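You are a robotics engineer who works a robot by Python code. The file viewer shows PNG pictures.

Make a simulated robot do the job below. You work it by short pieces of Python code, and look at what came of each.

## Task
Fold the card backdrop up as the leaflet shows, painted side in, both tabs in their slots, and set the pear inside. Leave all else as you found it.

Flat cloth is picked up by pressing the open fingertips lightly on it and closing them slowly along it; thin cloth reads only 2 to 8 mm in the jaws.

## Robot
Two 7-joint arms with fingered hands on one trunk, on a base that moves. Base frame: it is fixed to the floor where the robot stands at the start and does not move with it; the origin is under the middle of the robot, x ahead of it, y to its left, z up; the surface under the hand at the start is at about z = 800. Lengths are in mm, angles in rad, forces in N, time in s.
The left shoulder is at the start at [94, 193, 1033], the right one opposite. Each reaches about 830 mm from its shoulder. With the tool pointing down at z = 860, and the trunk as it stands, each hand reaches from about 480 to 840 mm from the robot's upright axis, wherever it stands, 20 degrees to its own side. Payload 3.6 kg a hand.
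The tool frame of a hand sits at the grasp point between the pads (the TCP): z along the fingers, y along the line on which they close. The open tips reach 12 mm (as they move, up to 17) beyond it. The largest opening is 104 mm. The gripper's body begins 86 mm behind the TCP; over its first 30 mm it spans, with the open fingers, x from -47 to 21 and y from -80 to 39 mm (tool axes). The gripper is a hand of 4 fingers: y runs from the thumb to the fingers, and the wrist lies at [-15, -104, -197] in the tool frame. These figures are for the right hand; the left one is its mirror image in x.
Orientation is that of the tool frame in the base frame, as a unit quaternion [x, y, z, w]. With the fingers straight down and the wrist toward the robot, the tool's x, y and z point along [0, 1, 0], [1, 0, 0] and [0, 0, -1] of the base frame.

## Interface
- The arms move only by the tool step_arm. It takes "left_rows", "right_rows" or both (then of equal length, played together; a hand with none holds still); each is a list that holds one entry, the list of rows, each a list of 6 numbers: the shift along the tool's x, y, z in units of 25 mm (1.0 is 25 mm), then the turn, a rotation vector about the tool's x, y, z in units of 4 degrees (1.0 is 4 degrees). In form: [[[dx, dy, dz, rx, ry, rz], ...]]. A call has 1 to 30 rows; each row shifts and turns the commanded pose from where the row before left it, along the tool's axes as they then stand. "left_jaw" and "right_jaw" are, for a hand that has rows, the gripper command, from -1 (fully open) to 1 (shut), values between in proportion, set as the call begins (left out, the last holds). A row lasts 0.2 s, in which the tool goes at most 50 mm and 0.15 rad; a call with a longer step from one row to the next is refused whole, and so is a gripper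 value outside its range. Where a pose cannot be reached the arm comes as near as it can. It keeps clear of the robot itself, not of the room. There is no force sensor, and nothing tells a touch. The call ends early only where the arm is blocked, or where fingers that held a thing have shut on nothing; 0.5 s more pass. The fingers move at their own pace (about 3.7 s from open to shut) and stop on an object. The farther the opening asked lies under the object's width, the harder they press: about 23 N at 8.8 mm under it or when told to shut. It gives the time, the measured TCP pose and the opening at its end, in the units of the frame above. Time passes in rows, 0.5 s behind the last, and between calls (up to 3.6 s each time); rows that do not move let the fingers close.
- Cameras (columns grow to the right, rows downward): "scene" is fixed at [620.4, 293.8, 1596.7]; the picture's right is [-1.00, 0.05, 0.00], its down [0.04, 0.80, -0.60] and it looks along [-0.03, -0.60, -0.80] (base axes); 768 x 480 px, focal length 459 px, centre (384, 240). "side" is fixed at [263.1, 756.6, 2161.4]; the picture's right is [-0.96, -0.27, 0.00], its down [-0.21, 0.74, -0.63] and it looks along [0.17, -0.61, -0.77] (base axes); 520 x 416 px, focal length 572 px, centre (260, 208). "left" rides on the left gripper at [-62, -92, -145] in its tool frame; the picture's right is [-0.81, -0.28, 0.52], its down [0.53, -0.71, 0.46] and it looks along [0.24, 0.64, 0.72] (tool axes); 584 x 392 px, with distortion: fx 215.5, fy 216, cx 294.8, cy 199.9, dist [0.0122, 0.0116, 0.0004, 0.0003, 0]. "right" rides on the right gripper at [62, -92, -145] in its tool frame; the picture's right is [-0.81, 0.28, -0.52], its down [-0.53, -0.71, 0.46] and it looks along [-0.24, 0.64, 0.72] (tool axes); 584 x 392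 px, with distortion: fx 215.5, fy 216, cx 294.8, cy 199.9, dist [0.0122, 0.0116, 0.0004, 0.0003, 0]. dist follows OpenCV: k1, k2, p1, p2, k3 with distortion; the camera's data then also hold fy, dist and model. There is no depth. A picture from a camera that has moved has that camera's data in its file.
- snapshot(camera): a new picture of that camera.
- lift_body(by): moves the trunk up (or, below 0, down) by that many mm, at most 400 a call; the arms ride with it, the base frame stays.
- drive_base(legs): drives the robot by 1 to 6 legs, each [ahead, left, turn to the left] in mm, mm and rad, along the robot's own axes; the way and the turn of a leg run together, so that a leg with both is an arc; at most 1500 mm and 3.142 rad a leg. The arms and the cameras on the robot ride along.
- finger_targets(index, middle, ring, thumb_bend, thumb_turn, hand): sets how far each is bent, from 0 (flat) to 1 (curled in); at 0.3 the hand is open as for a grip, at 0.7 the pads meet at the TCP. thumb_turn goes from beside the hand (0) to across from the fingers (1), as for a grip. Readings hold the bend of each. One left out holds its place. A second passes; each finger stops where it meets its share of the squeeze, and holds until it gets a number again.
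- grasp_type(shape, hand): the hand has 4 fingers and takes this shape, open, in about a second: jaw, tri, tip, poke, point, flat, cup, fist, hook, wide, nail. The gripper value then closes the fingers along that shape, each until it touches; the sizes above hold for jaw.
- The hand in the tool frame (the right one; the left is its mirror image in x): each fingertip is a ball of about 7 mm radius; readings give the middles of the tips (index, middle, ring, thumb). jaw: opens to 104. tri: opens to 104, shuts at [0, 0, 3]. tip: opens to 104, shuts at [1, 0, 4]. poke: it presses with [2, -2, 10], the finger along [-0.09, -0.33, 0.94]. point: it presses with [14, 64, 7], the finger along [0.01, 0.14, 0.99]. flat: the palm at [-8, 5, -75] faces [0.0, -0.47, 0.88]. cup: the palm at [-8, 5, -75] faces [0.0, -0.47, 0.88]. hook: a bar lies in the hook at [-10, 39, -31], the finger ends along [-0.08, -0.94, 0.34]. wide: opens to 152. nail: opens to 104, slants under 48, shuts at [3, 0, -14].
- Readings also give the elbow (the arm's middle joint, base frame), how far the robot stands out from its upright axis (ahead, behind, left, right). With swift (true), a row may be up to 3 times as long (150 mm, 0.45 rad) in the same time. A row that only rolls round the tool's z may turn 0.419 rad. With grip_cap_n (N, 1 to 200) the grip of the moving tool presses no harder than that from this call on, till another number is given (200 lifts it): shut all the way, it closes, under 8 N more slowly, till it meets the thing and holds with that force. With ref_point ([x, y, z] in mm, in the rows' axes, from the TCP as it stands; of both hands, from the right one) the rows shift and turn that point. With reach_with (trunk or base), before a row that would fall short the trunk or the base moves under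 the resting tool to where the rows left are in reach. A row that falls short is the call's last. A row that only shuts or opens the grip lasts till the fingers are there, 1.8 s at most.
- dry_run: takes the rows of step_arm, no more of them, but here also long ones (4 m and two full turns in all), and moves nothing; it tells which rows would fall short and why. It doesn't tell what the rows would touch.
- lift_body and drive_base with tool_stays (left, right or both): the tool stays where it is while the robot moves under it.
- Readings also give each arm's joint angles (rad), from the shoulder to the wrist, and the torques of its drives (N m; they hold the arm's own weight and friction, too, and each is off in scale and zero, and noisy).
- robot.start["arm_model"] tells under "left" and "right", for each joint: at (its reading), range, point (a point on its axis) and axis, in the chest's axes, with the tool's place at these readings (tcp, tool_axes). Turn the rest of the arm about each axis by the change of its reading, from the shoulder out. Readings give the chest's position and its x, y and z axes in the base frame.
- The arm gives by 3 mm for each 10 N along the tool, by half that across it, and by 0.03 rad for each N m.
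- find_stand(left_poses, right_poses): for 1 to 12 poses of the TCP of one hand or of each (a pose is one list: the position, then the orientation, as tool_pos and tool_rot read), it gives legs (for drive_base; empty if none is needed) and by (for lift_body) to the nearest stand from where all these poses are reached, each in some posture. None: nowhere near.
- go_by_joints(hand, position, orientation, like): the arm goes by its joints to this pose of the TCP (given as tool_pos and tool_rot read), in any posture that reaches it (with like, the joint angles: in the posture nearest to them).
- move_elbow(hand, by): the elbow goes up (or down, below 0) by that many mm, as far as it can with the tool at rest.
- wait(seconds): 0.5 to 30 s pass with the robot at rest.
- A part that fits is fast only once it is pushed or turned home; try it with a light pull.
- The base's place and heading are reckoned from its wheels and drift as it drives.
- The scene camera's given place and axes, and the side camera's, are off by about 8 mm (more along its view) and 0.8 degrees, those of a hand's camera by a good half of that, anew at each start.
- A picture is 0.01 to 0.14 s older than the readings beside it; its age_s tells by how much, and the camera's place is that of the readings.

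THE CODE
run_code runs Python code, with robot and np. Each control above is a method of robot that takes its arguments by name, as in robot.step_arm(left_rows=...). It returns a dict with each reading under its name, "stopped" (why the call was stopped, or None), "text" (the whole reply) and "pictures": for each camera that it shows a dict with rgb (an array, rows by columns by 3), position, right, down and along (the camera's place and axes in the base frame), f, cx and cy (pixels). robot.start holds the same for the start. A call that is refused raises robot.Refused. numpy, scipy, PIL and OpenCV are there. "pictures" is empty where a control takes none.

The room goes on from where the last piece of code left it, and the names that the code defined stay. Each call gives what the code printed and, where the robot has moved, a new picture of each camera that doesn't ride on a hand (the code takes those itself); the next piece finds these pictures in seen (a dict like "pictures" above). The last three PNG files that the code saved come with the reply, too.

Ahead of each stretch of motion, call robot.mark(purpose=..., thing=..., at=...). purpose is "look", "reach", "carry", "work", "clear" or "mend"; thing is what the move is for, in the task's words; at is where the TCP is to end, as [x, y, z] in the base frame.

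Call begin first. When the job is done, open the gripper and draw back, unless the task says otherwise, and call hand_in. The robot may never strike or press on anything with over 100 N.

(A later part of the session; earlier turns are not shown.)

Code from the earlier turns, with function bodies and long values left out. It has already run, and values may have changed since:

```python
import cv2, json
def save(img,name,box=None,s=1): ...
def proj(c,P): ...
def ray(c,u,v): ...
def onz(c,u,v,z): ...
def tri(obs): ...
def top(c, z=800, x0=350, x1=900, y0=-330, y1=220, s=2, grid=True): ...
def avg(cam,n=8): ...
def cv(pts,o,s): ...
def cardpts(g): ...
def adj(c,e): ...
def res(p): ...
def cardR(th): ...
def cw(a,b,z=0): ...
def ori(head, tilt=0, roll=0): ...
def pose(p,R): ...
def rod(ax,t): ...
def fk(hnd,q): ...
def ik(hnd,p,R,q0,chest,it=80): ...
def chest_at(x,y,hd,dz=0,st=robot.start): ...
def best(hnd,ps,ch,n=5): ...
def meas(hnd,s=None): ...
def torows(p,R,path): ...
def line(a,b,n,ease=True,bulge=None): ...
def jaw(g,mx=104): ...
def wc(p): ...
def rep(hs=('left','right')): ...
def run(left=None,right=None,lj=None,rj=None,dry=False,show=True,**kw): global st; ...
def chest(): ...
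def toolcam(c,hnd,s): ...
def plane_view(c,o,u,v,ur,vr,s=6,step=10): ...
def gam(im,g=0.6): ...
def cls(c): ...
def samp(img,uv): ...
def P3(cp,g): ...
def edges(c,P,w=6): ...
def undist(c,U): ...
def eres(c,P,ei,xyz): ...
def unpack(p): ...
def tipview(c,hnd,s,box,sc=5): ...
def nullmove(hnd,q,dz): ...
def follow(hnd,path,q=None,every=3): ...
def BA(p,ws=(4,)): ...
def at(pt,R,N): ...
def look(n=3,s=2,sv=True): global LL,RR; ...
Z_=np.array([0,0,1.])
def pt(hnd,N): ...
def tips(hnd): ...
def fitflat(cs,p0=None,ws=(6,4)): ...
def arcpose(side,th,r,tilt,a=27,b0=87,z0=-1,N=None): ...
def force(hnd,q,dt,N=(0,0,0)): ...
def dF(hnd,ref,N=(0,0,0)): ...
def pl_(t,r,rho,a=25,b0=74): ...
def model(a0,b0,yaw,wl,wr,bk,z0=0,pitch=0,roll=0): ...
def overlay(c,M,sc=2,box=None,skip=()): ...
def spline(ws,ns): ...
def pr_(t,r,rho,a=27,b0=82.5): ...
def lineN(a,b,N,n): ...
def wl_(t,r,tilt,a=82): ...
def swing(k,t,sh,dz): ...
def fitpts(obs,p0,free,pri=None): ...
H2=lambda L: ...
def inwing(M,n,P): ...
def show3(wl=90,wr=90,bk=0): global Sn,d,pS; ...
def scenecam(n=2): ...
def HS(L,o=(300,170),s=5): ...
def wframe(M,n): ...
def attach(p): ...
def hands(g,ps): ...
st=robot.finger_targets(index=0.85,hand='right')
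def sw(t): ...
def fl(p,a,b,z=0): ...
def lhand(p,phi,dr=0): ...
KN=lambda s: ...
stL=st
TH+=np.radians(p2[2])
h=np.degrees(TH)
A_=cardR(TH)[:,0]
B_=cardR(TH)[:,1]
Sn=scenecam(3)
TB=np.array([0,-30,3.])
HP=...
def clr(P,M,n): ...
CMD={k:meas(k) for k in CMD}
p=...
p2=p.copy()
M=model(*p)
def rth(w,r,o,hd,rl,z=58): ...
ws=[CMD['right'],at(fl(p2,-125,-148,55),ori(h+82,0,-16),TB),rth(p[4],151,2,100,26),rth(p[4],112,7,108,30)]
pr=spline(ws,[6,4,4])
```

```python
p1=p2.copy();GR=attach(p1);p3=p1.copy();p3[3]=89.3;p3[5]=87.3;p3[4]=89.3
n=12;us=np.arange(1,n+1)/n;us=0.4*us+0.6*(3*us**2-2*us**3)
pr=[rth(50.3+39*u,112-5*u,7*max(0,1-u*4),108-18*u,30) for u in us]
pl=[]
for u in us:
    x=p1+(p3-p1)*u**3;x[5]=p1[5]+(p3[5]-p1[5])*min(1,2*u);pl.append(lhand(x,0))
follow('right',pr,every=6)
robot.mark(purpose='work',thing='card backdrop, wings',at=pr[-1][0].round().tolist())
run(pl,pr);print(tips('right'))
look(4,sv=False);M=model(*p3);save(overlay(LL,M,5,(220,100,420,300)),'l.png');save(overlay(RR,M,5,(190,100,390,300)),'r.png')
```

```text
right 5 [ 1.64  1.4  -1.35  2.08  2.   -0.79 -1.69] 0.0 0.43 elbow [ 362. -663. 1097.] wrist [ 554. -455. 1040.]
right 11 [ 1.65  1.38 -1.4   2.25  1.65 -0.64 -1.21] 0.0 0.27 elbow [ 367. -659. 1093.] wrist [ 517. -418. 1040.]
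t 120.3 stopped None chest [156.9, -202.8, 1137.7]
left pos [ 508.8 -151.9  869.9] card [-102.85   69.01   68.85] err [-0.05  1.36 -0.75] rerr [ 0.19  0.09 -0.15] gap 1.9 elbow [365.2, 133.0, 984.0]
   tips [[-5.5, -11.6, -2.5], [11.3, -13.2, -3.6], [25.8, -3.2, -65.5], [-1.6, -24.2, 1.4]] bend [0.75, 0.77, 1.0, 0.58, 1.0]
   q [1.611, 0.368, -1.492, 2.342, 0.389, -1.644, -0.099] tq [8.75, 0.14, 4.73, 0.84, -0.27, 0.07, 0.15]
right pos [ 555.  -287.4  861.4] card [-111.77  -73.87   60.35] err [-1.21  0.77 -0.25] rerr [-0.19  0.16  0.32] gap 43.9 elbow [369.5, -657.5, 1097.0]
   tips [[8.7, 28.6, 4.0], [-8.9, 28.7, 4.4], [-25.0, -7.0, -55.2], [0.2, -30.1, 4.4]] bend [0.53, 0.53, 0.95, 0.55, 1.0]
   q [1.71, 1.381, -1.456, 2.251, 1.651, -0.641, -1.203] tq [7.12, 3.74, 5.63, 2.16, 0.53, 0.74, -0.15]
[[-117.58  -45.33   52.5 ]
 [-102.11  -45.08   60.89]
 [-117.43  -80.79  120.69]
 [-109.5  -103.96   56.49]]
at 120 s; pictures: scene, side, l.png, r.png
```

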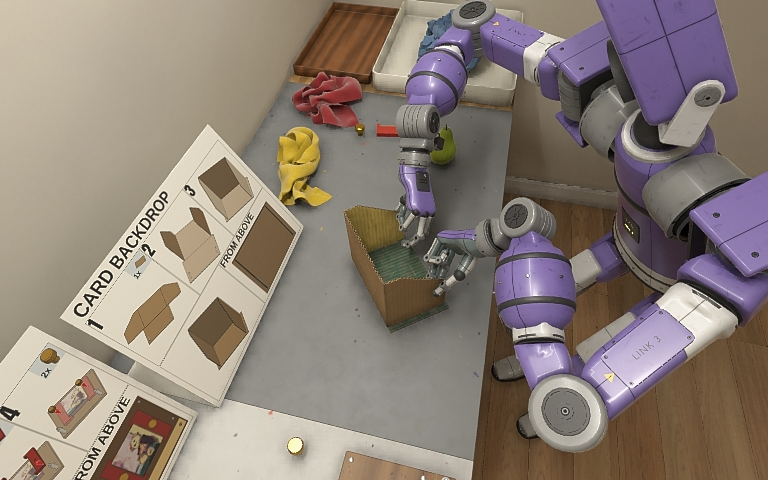

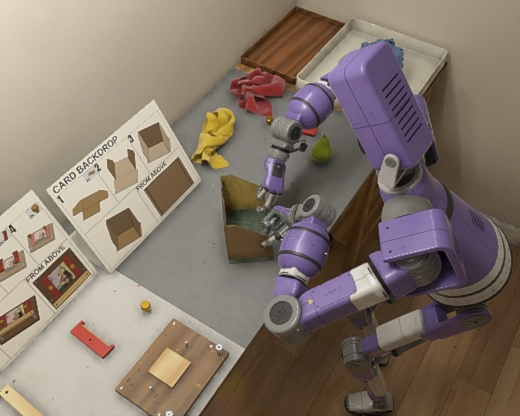

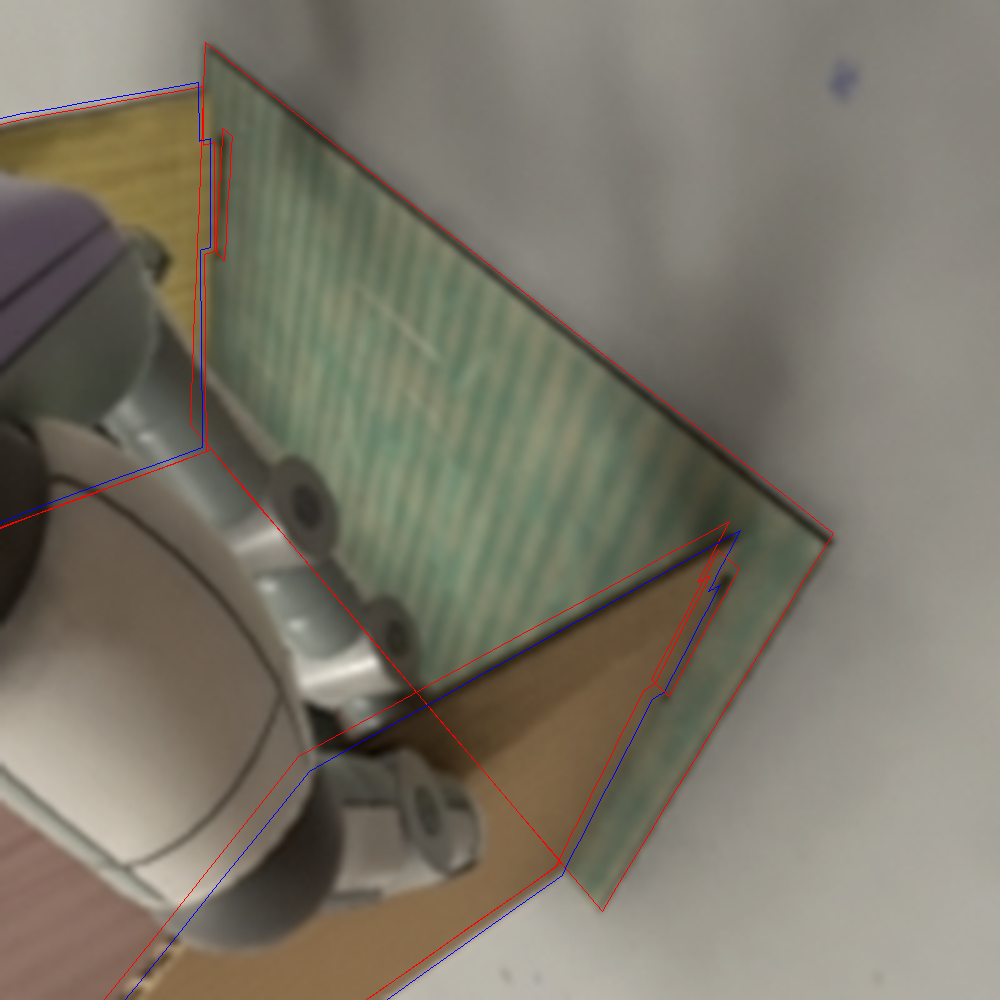

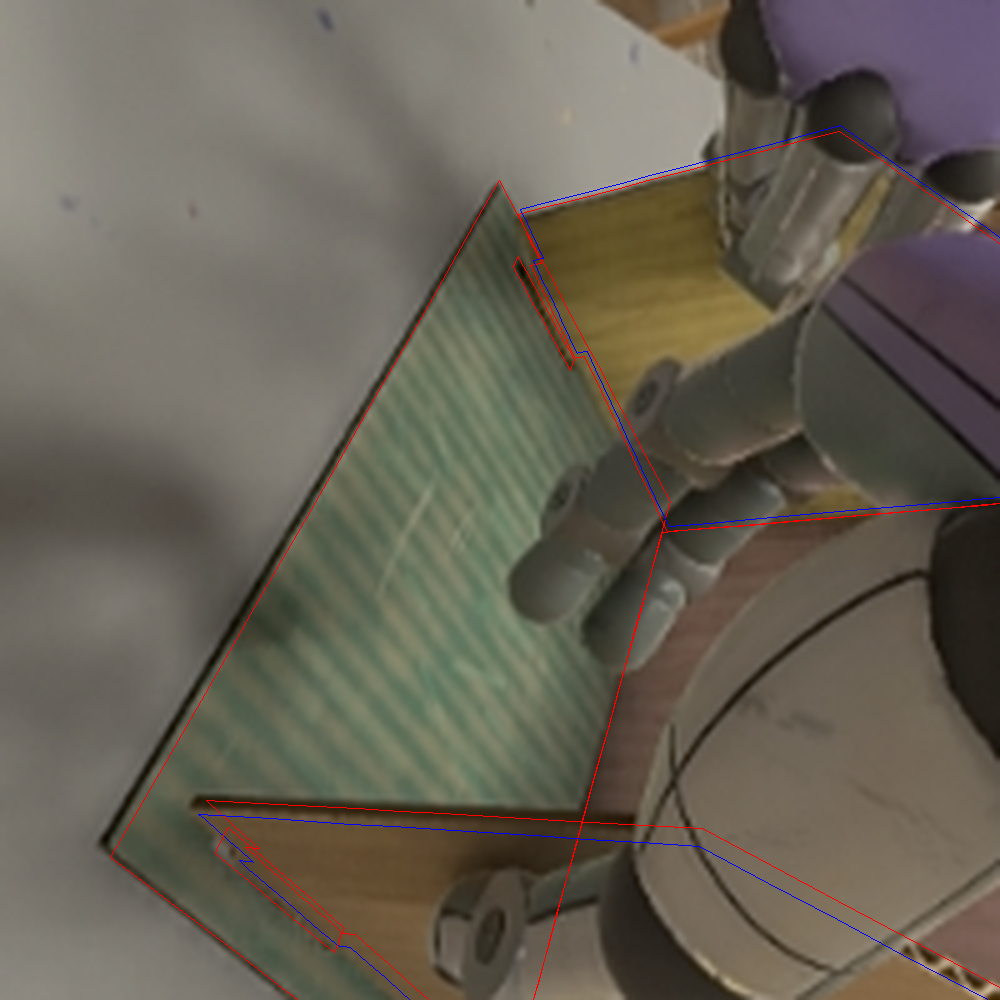

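```python
def slots(p,n=8):
    look(n,sv=False);R=cardR(TH+np.radians(p[2]));a,b=R[:,0],R[:,1];o=fl(p,0,0)
    f=lambda im:np.clip((im.astype(float)-15)*1.9,0,255).astype(np.uint8)
    A1=f(plane_view(LL,o,a,b,(-140,10),(72,112),9));A2=f(plane_view(RR,o,a,-b,(-140,10),(72,112),9))
    save(np.vstack([A1,A2]),'a.png')
    B1=f(plane_view(RR,o+88.5*b,a,-Z_,(-140,10),(-20,15),9));B2=f(plane_view(LL,o-88.5*b,a,-Z_,(-140,10),(-20,15),9))
    save(np.vstack([B1,B2]),'b.png')
slots(p3)
```

```text
at 120 s; pictures: a.png, b.png
```

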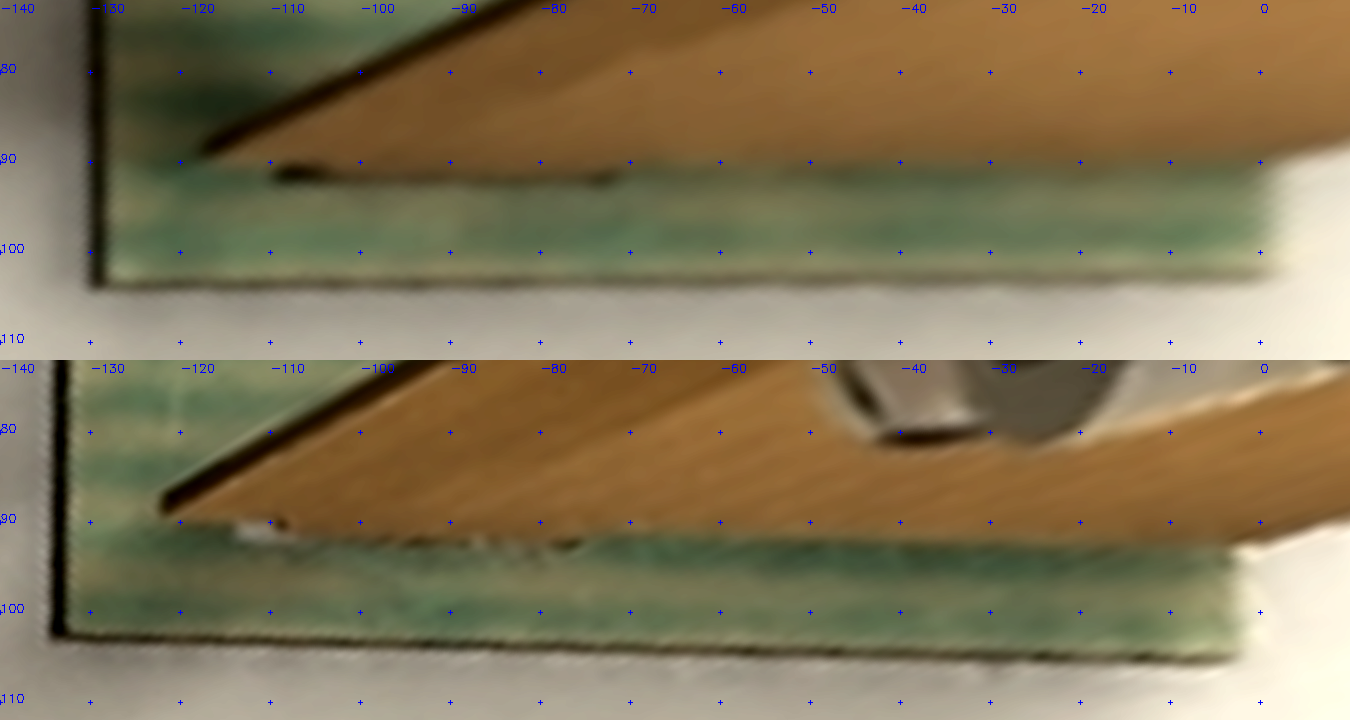

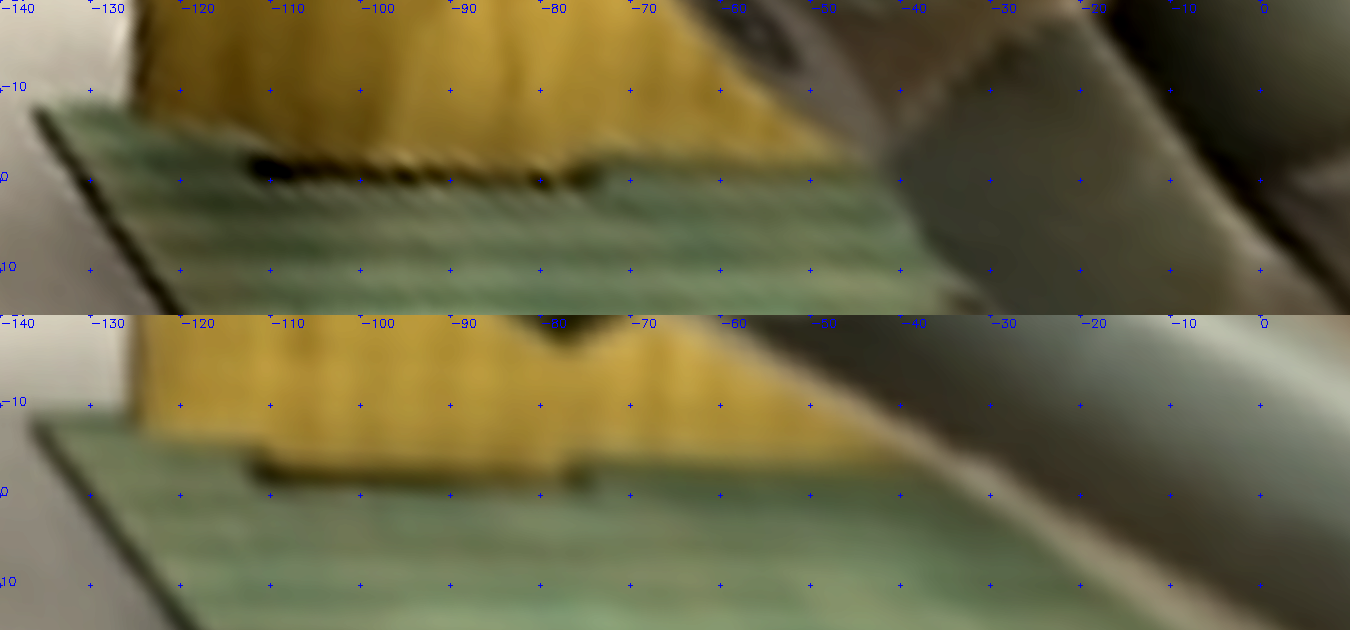

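```python
stP=st
def rel(k,L): return [(CMD[k][0]+a*A_+b*B_+z*Z_,CMD[k][1]) for a,b,z in L]
pl=rel('left',[(0,-1.3,0),(0,-1.4,-.3),(-.8,-1.4,-1.8),(-1.6,-1.2,-3.8),(-1.8,-.6,-6),(-1.8,0,-8.5)])
pr=rel('right',[(0,1.3,0),(0,1.4,-.3),(-.6,1.4,-1.3),(-1.2,1.4,-2.5),(-1.4,1.4,-3.2),(-1.4,1.4,-3.6)])
robot.mark(purpose='work',thing='tabs into slots',at=pl[-1][0].round().tolist())
run(pl,pr);print(dF('left',stP,(0,-17,0)))
slots(p3)
```

```text
t 121.8 stopped None chest [156.4, -202.9, 1137.8]
left pos [ 507.2 -154.9  863.3] card [-105.48   66.85   62.25] err [ 0.01 -0.95  1.15] rerr [ 0.28 -0.07 -0.02] gap 1.9 elbow [366.2, 132.1, 980.9]
   tips [[-5.5, -11.6, -2.5], [11.3, -13.3, -5.5], [25.8, -3.2, -65.5], [0.0, -24.4, 1.7]] bend [0.75, 0.77, 1.0, 0.58, 1.0]
   q [1.599, 0.363, -1.508, 2.335, 0.365, -1.644, -0.094] tq [7.5, 0.96, 2.82, -0.3, 0.52, -0.21, 0.32]
right pos [ 552.3 -286.8  858.4] card [-114.04  -72.29   57.35] err [-2.09  0.61  0.35] rerr [-0.17  0.05  0.31] gap 44.8 elbow [372.5, -659.2, 1096.0]
   tips [[8.7, 28.6, 4.0], [-8.9, 28.7, 4.4], [-25.0, -7.0, -55.2], [0.2, -29.6, 2.4]] bend [0.53, 0.53, 0.95, 0.53, 1.0]
   q [1.702, 1.375, -1.461, 2.253, 1.632, -0.63, -1.192] tq [7.51, 3.23, 5.76, 2.45, 0.39, 0.68, -0.11]
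[ 0.44  1.13 -5.93]
at 122 s; pictures: scene, side, a.png, b.png
```

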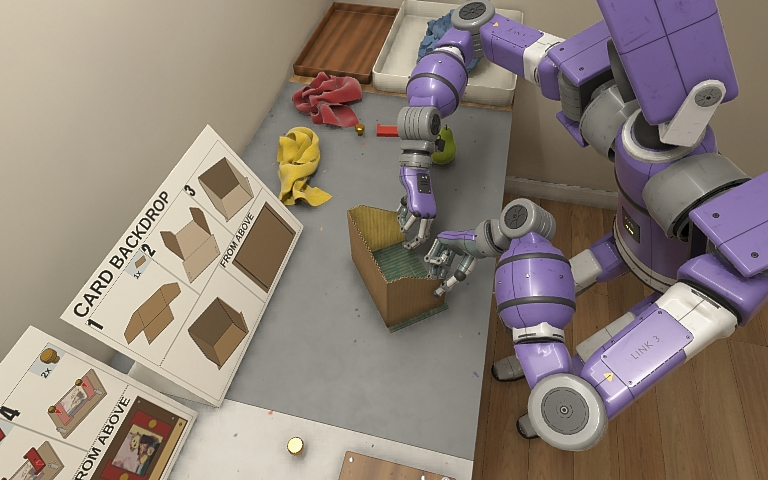

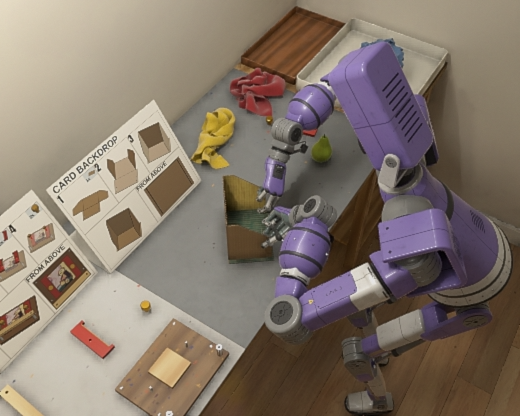

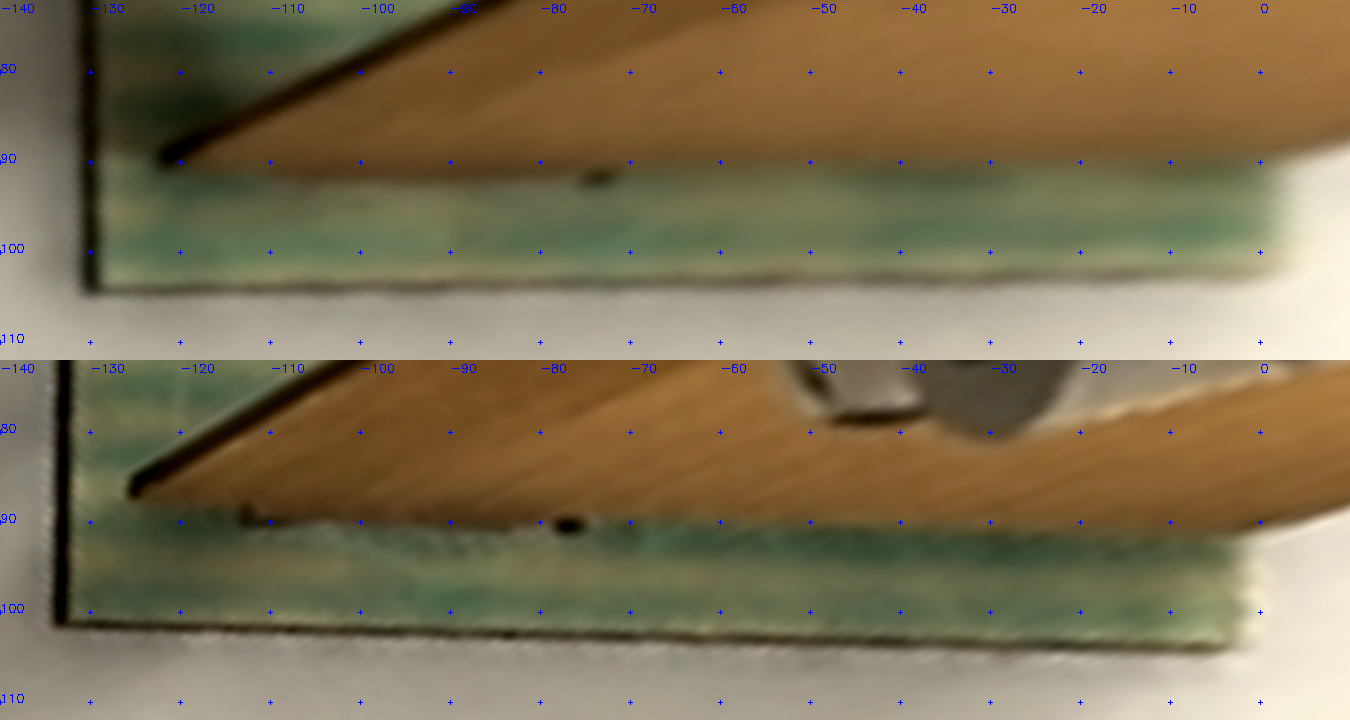

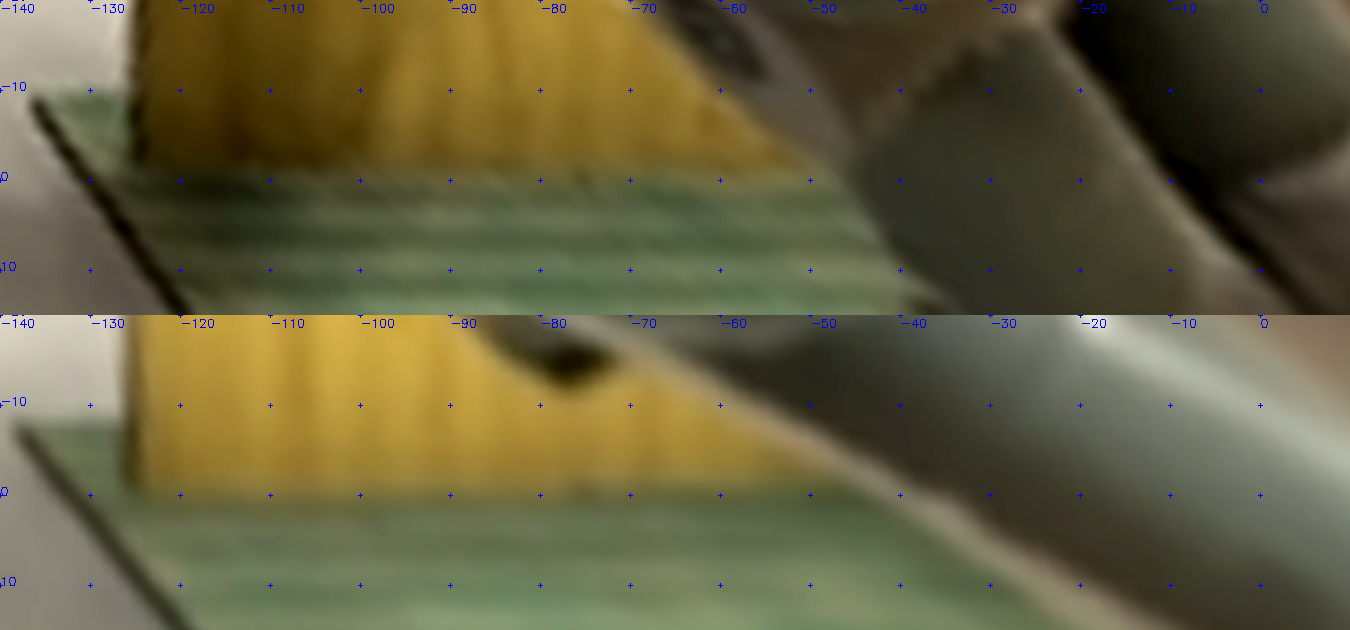

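```python
HL,HR=CMD['left'],CMD['right']
pl=rel('left',[(0,.5,-2.5),(0,1,-4.5),(0,1,-4.5),(0,.3,-1),(.5,-.4,3),(1.5,-.6,6.5),(2.5,-.6,9.5)])
pr=rel('right',[(0,0,0),(0,0,0),(0,-.8,0),(0,-2,0),(0,-3,0),(0,-3,0),(0,-3,0)])
robot.mark(purpose='work',thing='tabs into slots',at=pl[-1][0].round().tolist())
run(pl,pr);print(dF('left',stP,(0,-17,0)))
slots(p3);save(np.hstack([overlay(LL,{},4,(220,100,420,300)),overlay(RR,{},4,(190,120,390,320))]),'c.png')
```

```text
t 123.7 stopped None chest [157.1, -202.6, 1137.7]
left pos [ 509.8 -150.9  869.5] card [-101.55   69.56   68.45] err [ 0.07  2.65 -2.15] rerr [0.24 0.18 0.02] gap 1.9 elbow [365.1, 130.0, 981.8]
   tips [[-5.5, -11.6, -2.5], [11.6, -12.8, -4.2], [25.8, -3.2, -65.5], [-0.4, -23.4, 2.0]] bend [0.75, 0.76, 1.0, 0.58, 1.0]
   q [1.609, 0.365, -1.485, 2.337, 0.393, -1.644, -0.103] tq [9.51, -1.04, 5.5, 1.39, -0.46, 0.07, 0.05]
right pos [ 555.5 -288.   858. ] card [-111.54  -74.61   56.95] err [-0.03  2.19 -0.05] rerr [-0.17  0.05  0.31] gap 45.5 elbow [369.9, -656.5, 1095.3]
   tips [[8.7, 28.6, 4.0], [-8.9, 28.7, 4.4], [-25.0, -7.0, -55.2], [0.2, -31.1, 2.9]] bend [0.53, 0.53, 0.95, 0.52, 1.0]
   q [1.7, 1.382, -1.457, 2.248, 1.649, -0.632, -1.213] tq [7.49, 3.28, 5.63, 2.32, 0.33, 0.61, -0.09]
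[-1.09  0.27  3.19]
at 124 s; pictures: scene, side, a.png, b.png, c.png
```

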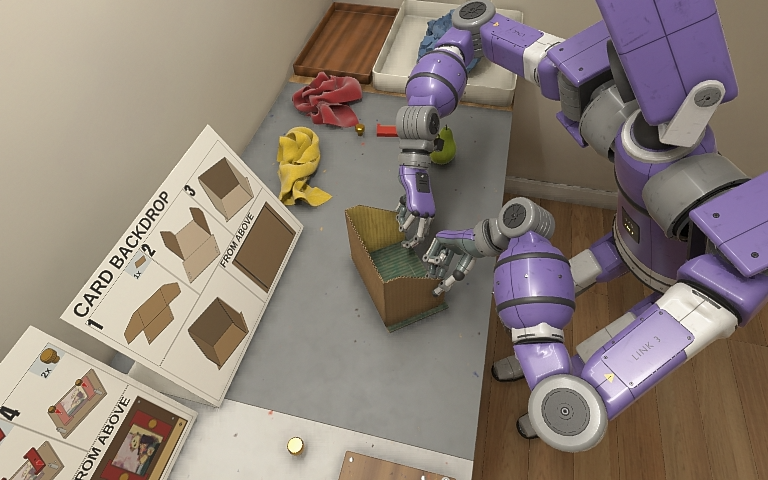

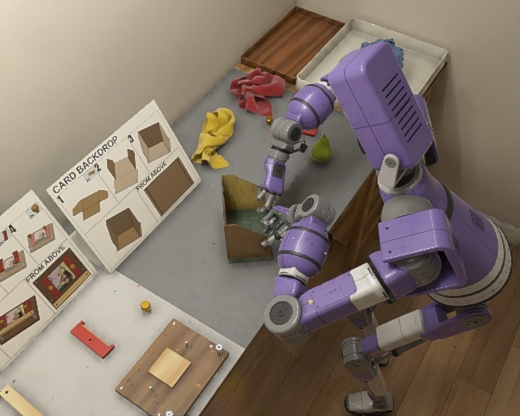

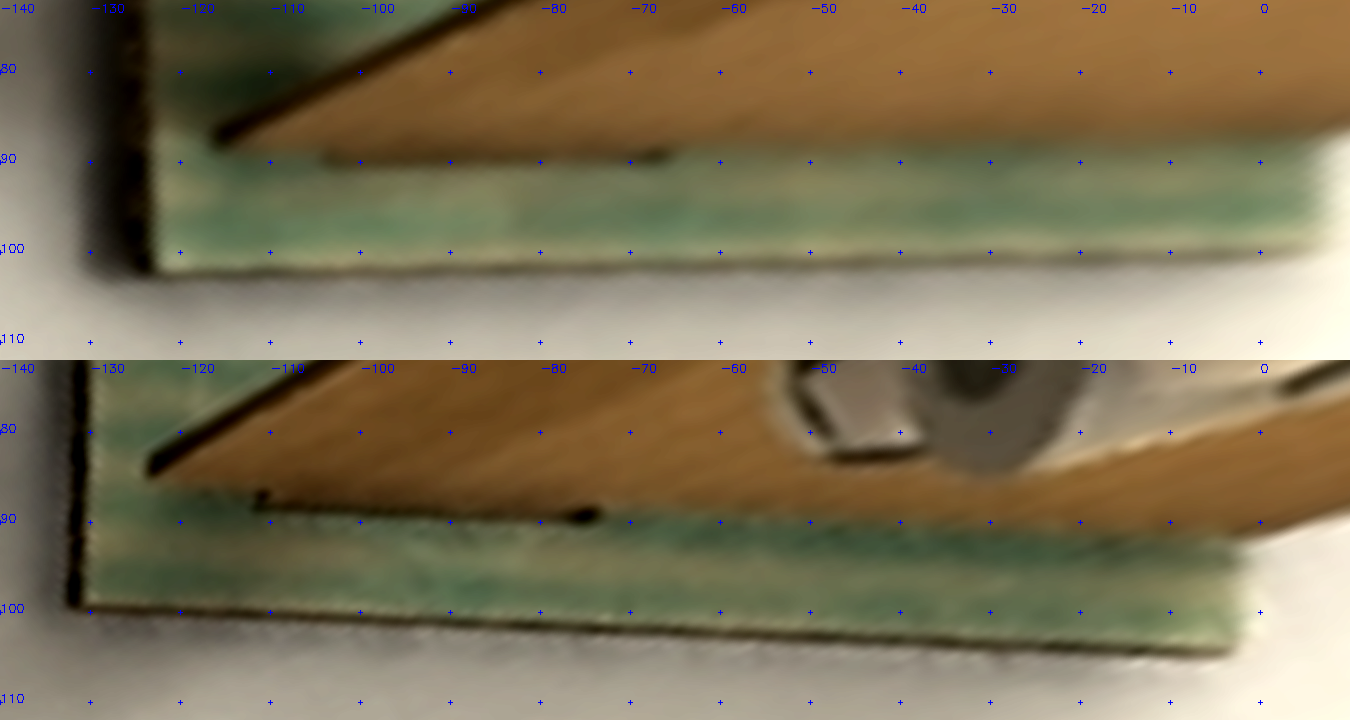

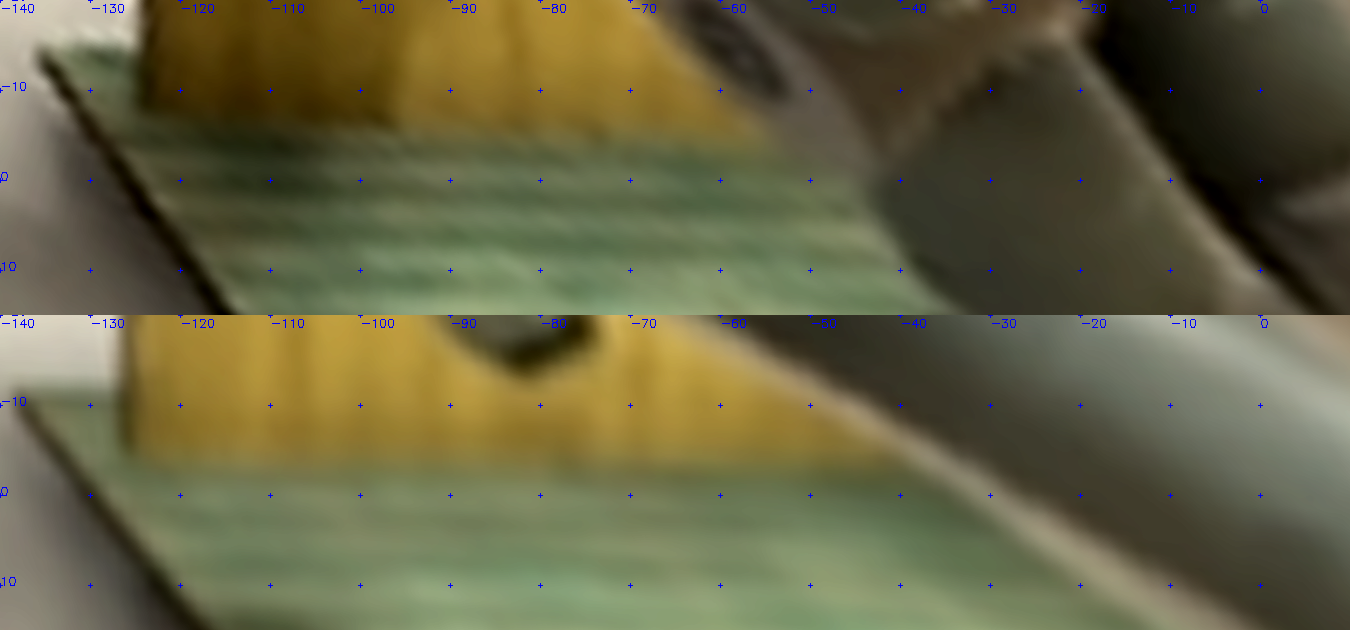

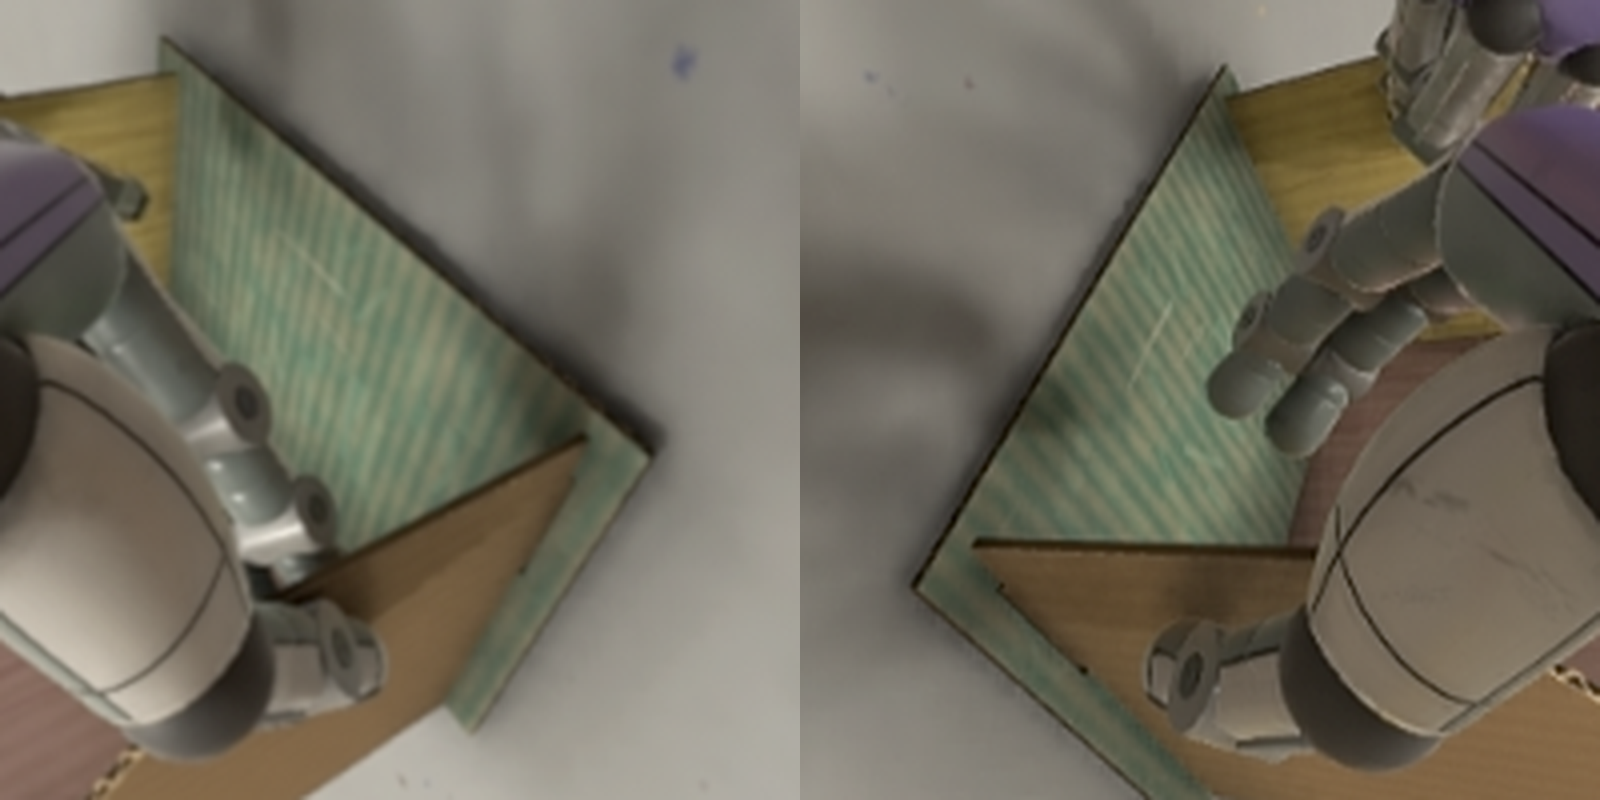

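```python
import inspect
print(st['text'][:3000])
for k in CMD: print(k, CMD[k][0], wc(CMD[k][0]), meas(k)[0])
print('HL',HL[0],wc(HL[0]))
```

```text
t: 123.7
left_tool_pos: [509.8, -150.9, 869.5]
left_tool_rot: [0.902, 0.087, 0.359, -0.222]
left_finger_gap: 1.9
left_shape: tri
left_bend: [0.75, 0.76, 1.0, 0.58, 1.0]
left_fingertips: [[-5.5, -11.6, -2.5], [11.6, -12.8, -4.2], [25.8, -3.2, -65.5], [-0.4, -23.4, 2.0]]
left_joint angles: [1.609, 0.365, -1.485, 2.337, 0.393, -1.644, -0.103]
left_joint torques: [9.51, -1.04, 5.5, 1.39, -0.46, 0.07, 0.05]
left_elbow: [365.1, 130.0, 981.8]
right_tool_pos: [555.5, -288.0, 858.0]
right_tool_rot: [-0.192, 0.947, 0.05, 0.253]
right_finger_gap: 45.5
right_shape: tri
right_bend: [0.53, 0.53, 0.95, 0.52, 1.0]
right_fingertips: [[8.7, 28.6, 4.0], [-8.9, 28.7, 4.4], [-25.0, -7.0, -55.2], [0.2, -31.1, 2.9]]
right_joint angles: [1.7, 1.382, -1.457, 2.248, 1.649, -0.632, -1.213]
right_joint torques: [7.49, 3.28, 5.63, 2.32, 0.33, 0.61, -0.09]
right_elbow: [369.9, -656.5, 1095.3]
left joints allow a turn about the tool's z of: [2.443, -2.793]
right joints allow a turn about the tool's z of: [0.349, -3.491]
trunk travel left (down, up): [-360.0, 176.0]
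robot x, y, heading: [98.5, -220.4, 0.244]
stands out: [446.0, 271.0, 341.0, 560.0]
chest position: [157.1, -202.6, 1137.7]
chest axes: [[0.833, 0.201, -0.5154], [-0.2345, 0.9721, 0.0], [0.5011, 0.1209, 0.8569]]
left [ 509.73 -153.55  871.65] [-102.63   67.13   70.6 ] [ 509.8 -150.9  869.5]
right [ 555.53 -290.19  858.05] [-112.34  -76.65   57.  ] [ 555.5 -288.   858. ]
HL [ 507.19 -153.95  862.15] [-105.13   67.73   61.1 ]
at 124 s; pictures: none, as the robot has not moved
```

```python
look(4)
SC=scenecam(4); save(SC['rgb'],'s.png',s=2)
print(tips('left'),tips('right'))
print(p3)
```

```text
[[-106.57   81.51   70.21]
 [ -96.29   77.52   83.45]
 [-132.56   52.51  129.4 ]
 [ -99.28   92.06   74.8 ]] [[-117.33  -46.08   49.08]
 [-101.87  -45.83   57.5 ]
 [-117.31  -81.52  117.28]
 [-110.   -105.71   54.41]]
[-2.78 -5.41  0.17 89.3  89.3  87.3   0.    0.    0.  ]
at 124 s; pictures: l.png, r.png, s.png
```

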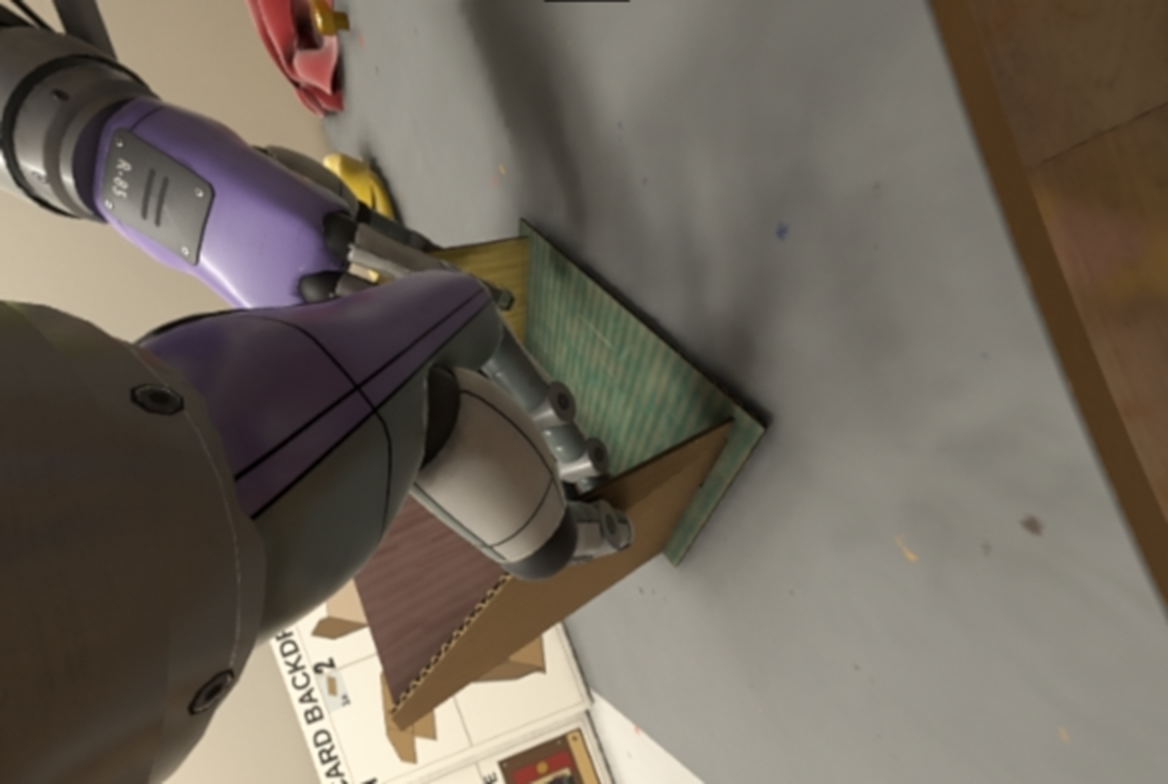

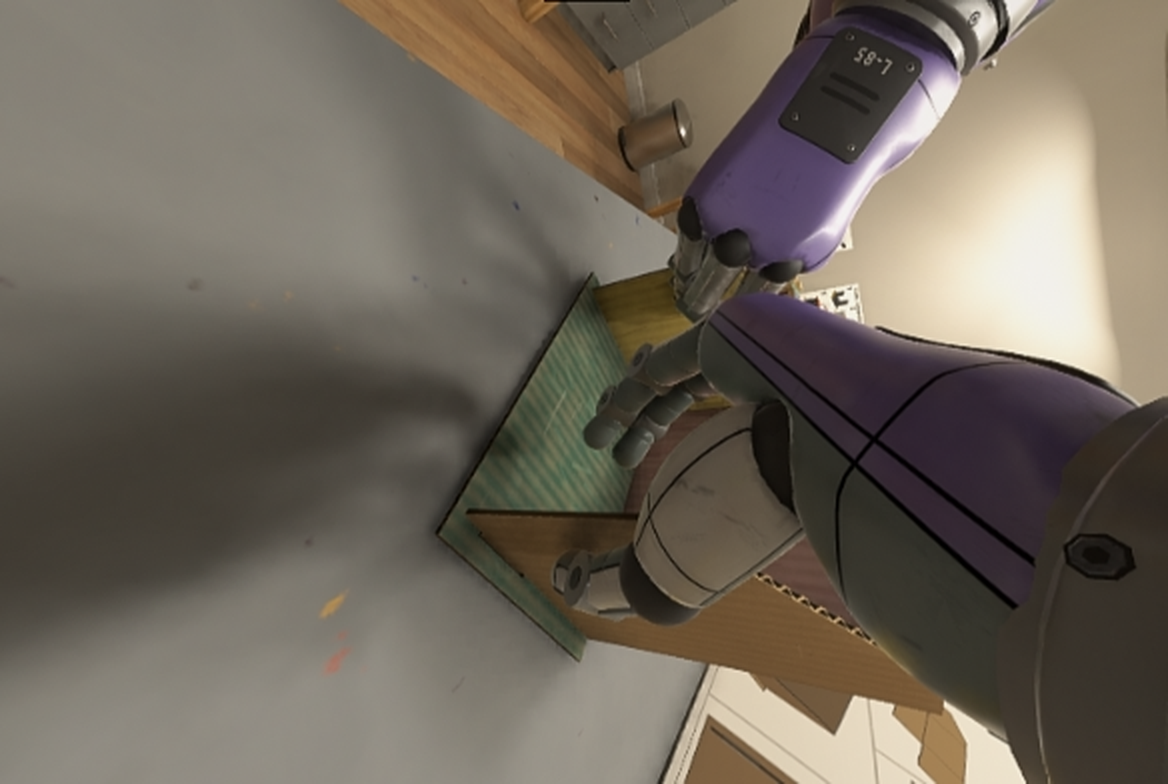

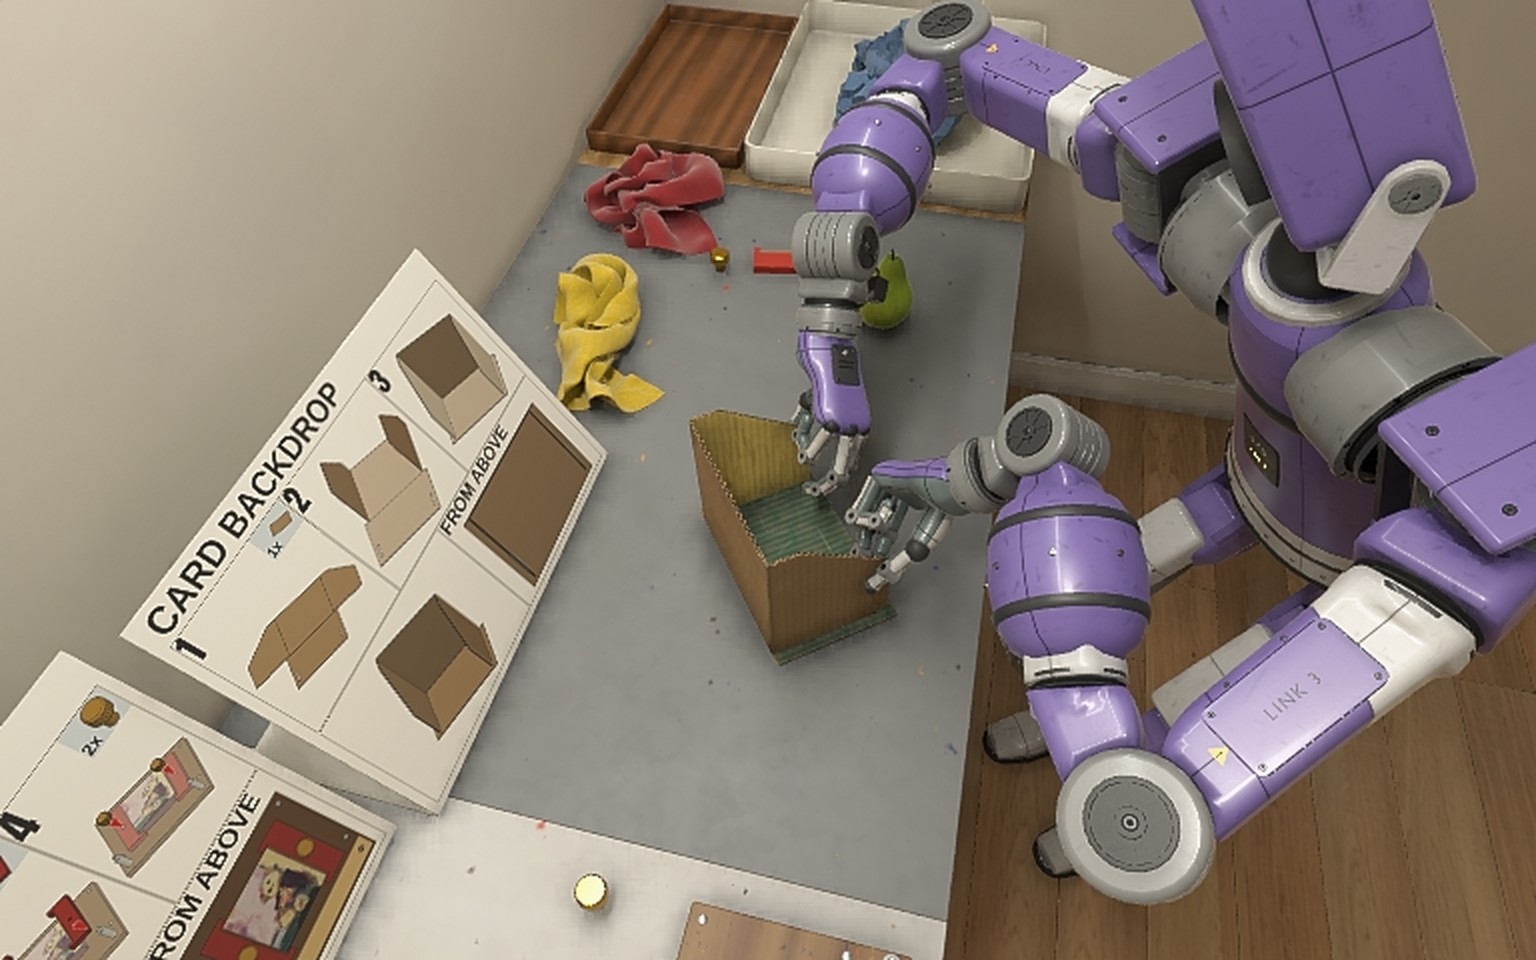

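```python
P=rel('left',[(-0.7,0,-2.5),(-1.5,0,-5),(-2,0,-6.8)])
robot.mark(purpose='work',thing='card backdrop',at=[float(x) for x in P[-1][0]])
run(left=P)
robot.mark(purpose='clear',thing='card backdrop',at=[float(x) for x in CMD['left'][0]])
run(left=rel('left',[(0,0,0)]*2+[(0,1,0),(0,3,0),(0,6,0),(0,8,0)]),lj=jaw(50))
print(tips('left'),tips('right'))
look(3)
```

```text
t 124.5 stopped None chest [156.7, -202.7, 1137.8]
left pos [ 507.3 -153.5  864.3] card [-104.85   68.1    63.25] err [-0.58  0.81 -0.55] rerr [ 0.15  0.06 -0.04] gap 1.9 elbow [367.1, 132.1, 980.3]
   tips [[-5.5, -11.6, -2.5], [11.6, -12.8, -4.2], [25.8, -3.2, -65.5], [-0.4, -23.4, 2.0]] bend [0.75, 0.76, 1.0, 0.58, 1.0]
   q [1.597, 0.363, -1.501, 2.334, 0.368, -1.641, -0.099] tq [7.65, -0.2, 4.15, 1.09, -0.02, 0.22, 0.15]
t 127.2 stopped None chest [157.0, -202.6, 1137.7]
left pos [ 503.7 -147.4  861.5] card [-105.85   75.12   60.45] err [-1.13 -0.48 -3.35] rerr [ 0.24  0.35 -0.07] gap 50.5 elbow [358.8, 142.0, 981.5]
   tips [[-7.7, 32.6, 3.3], [9.0, 31.7, 4.0], [24.8, -7.1, -54.9], [-0.7, -33.1, 2.8]] bend [0.51, 0.51, 0.95, 0.5, 1.0]
   q [1.592, 0.393, -1.503, 2.351, 0.368, -1.63, -0.105] tq [9.45, 0.36, 4.94, 1.96, -0.73, 0.19, 0.16]
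[[-110.14   47.3    41.99]
 [ -98.35   43.59   53.28]
 [-129.38   64.07  115.26]
 [-102.69  106.96   69.39]] [[-117.42  -46.04   48.98]
 [-101.97  -45.79   57.4 ]
 [-117.4   -81.48  117.18]
 [-110.1  -105.67   54.31]]
at 127 s; pictures: scene, side, l.png, r.png
```

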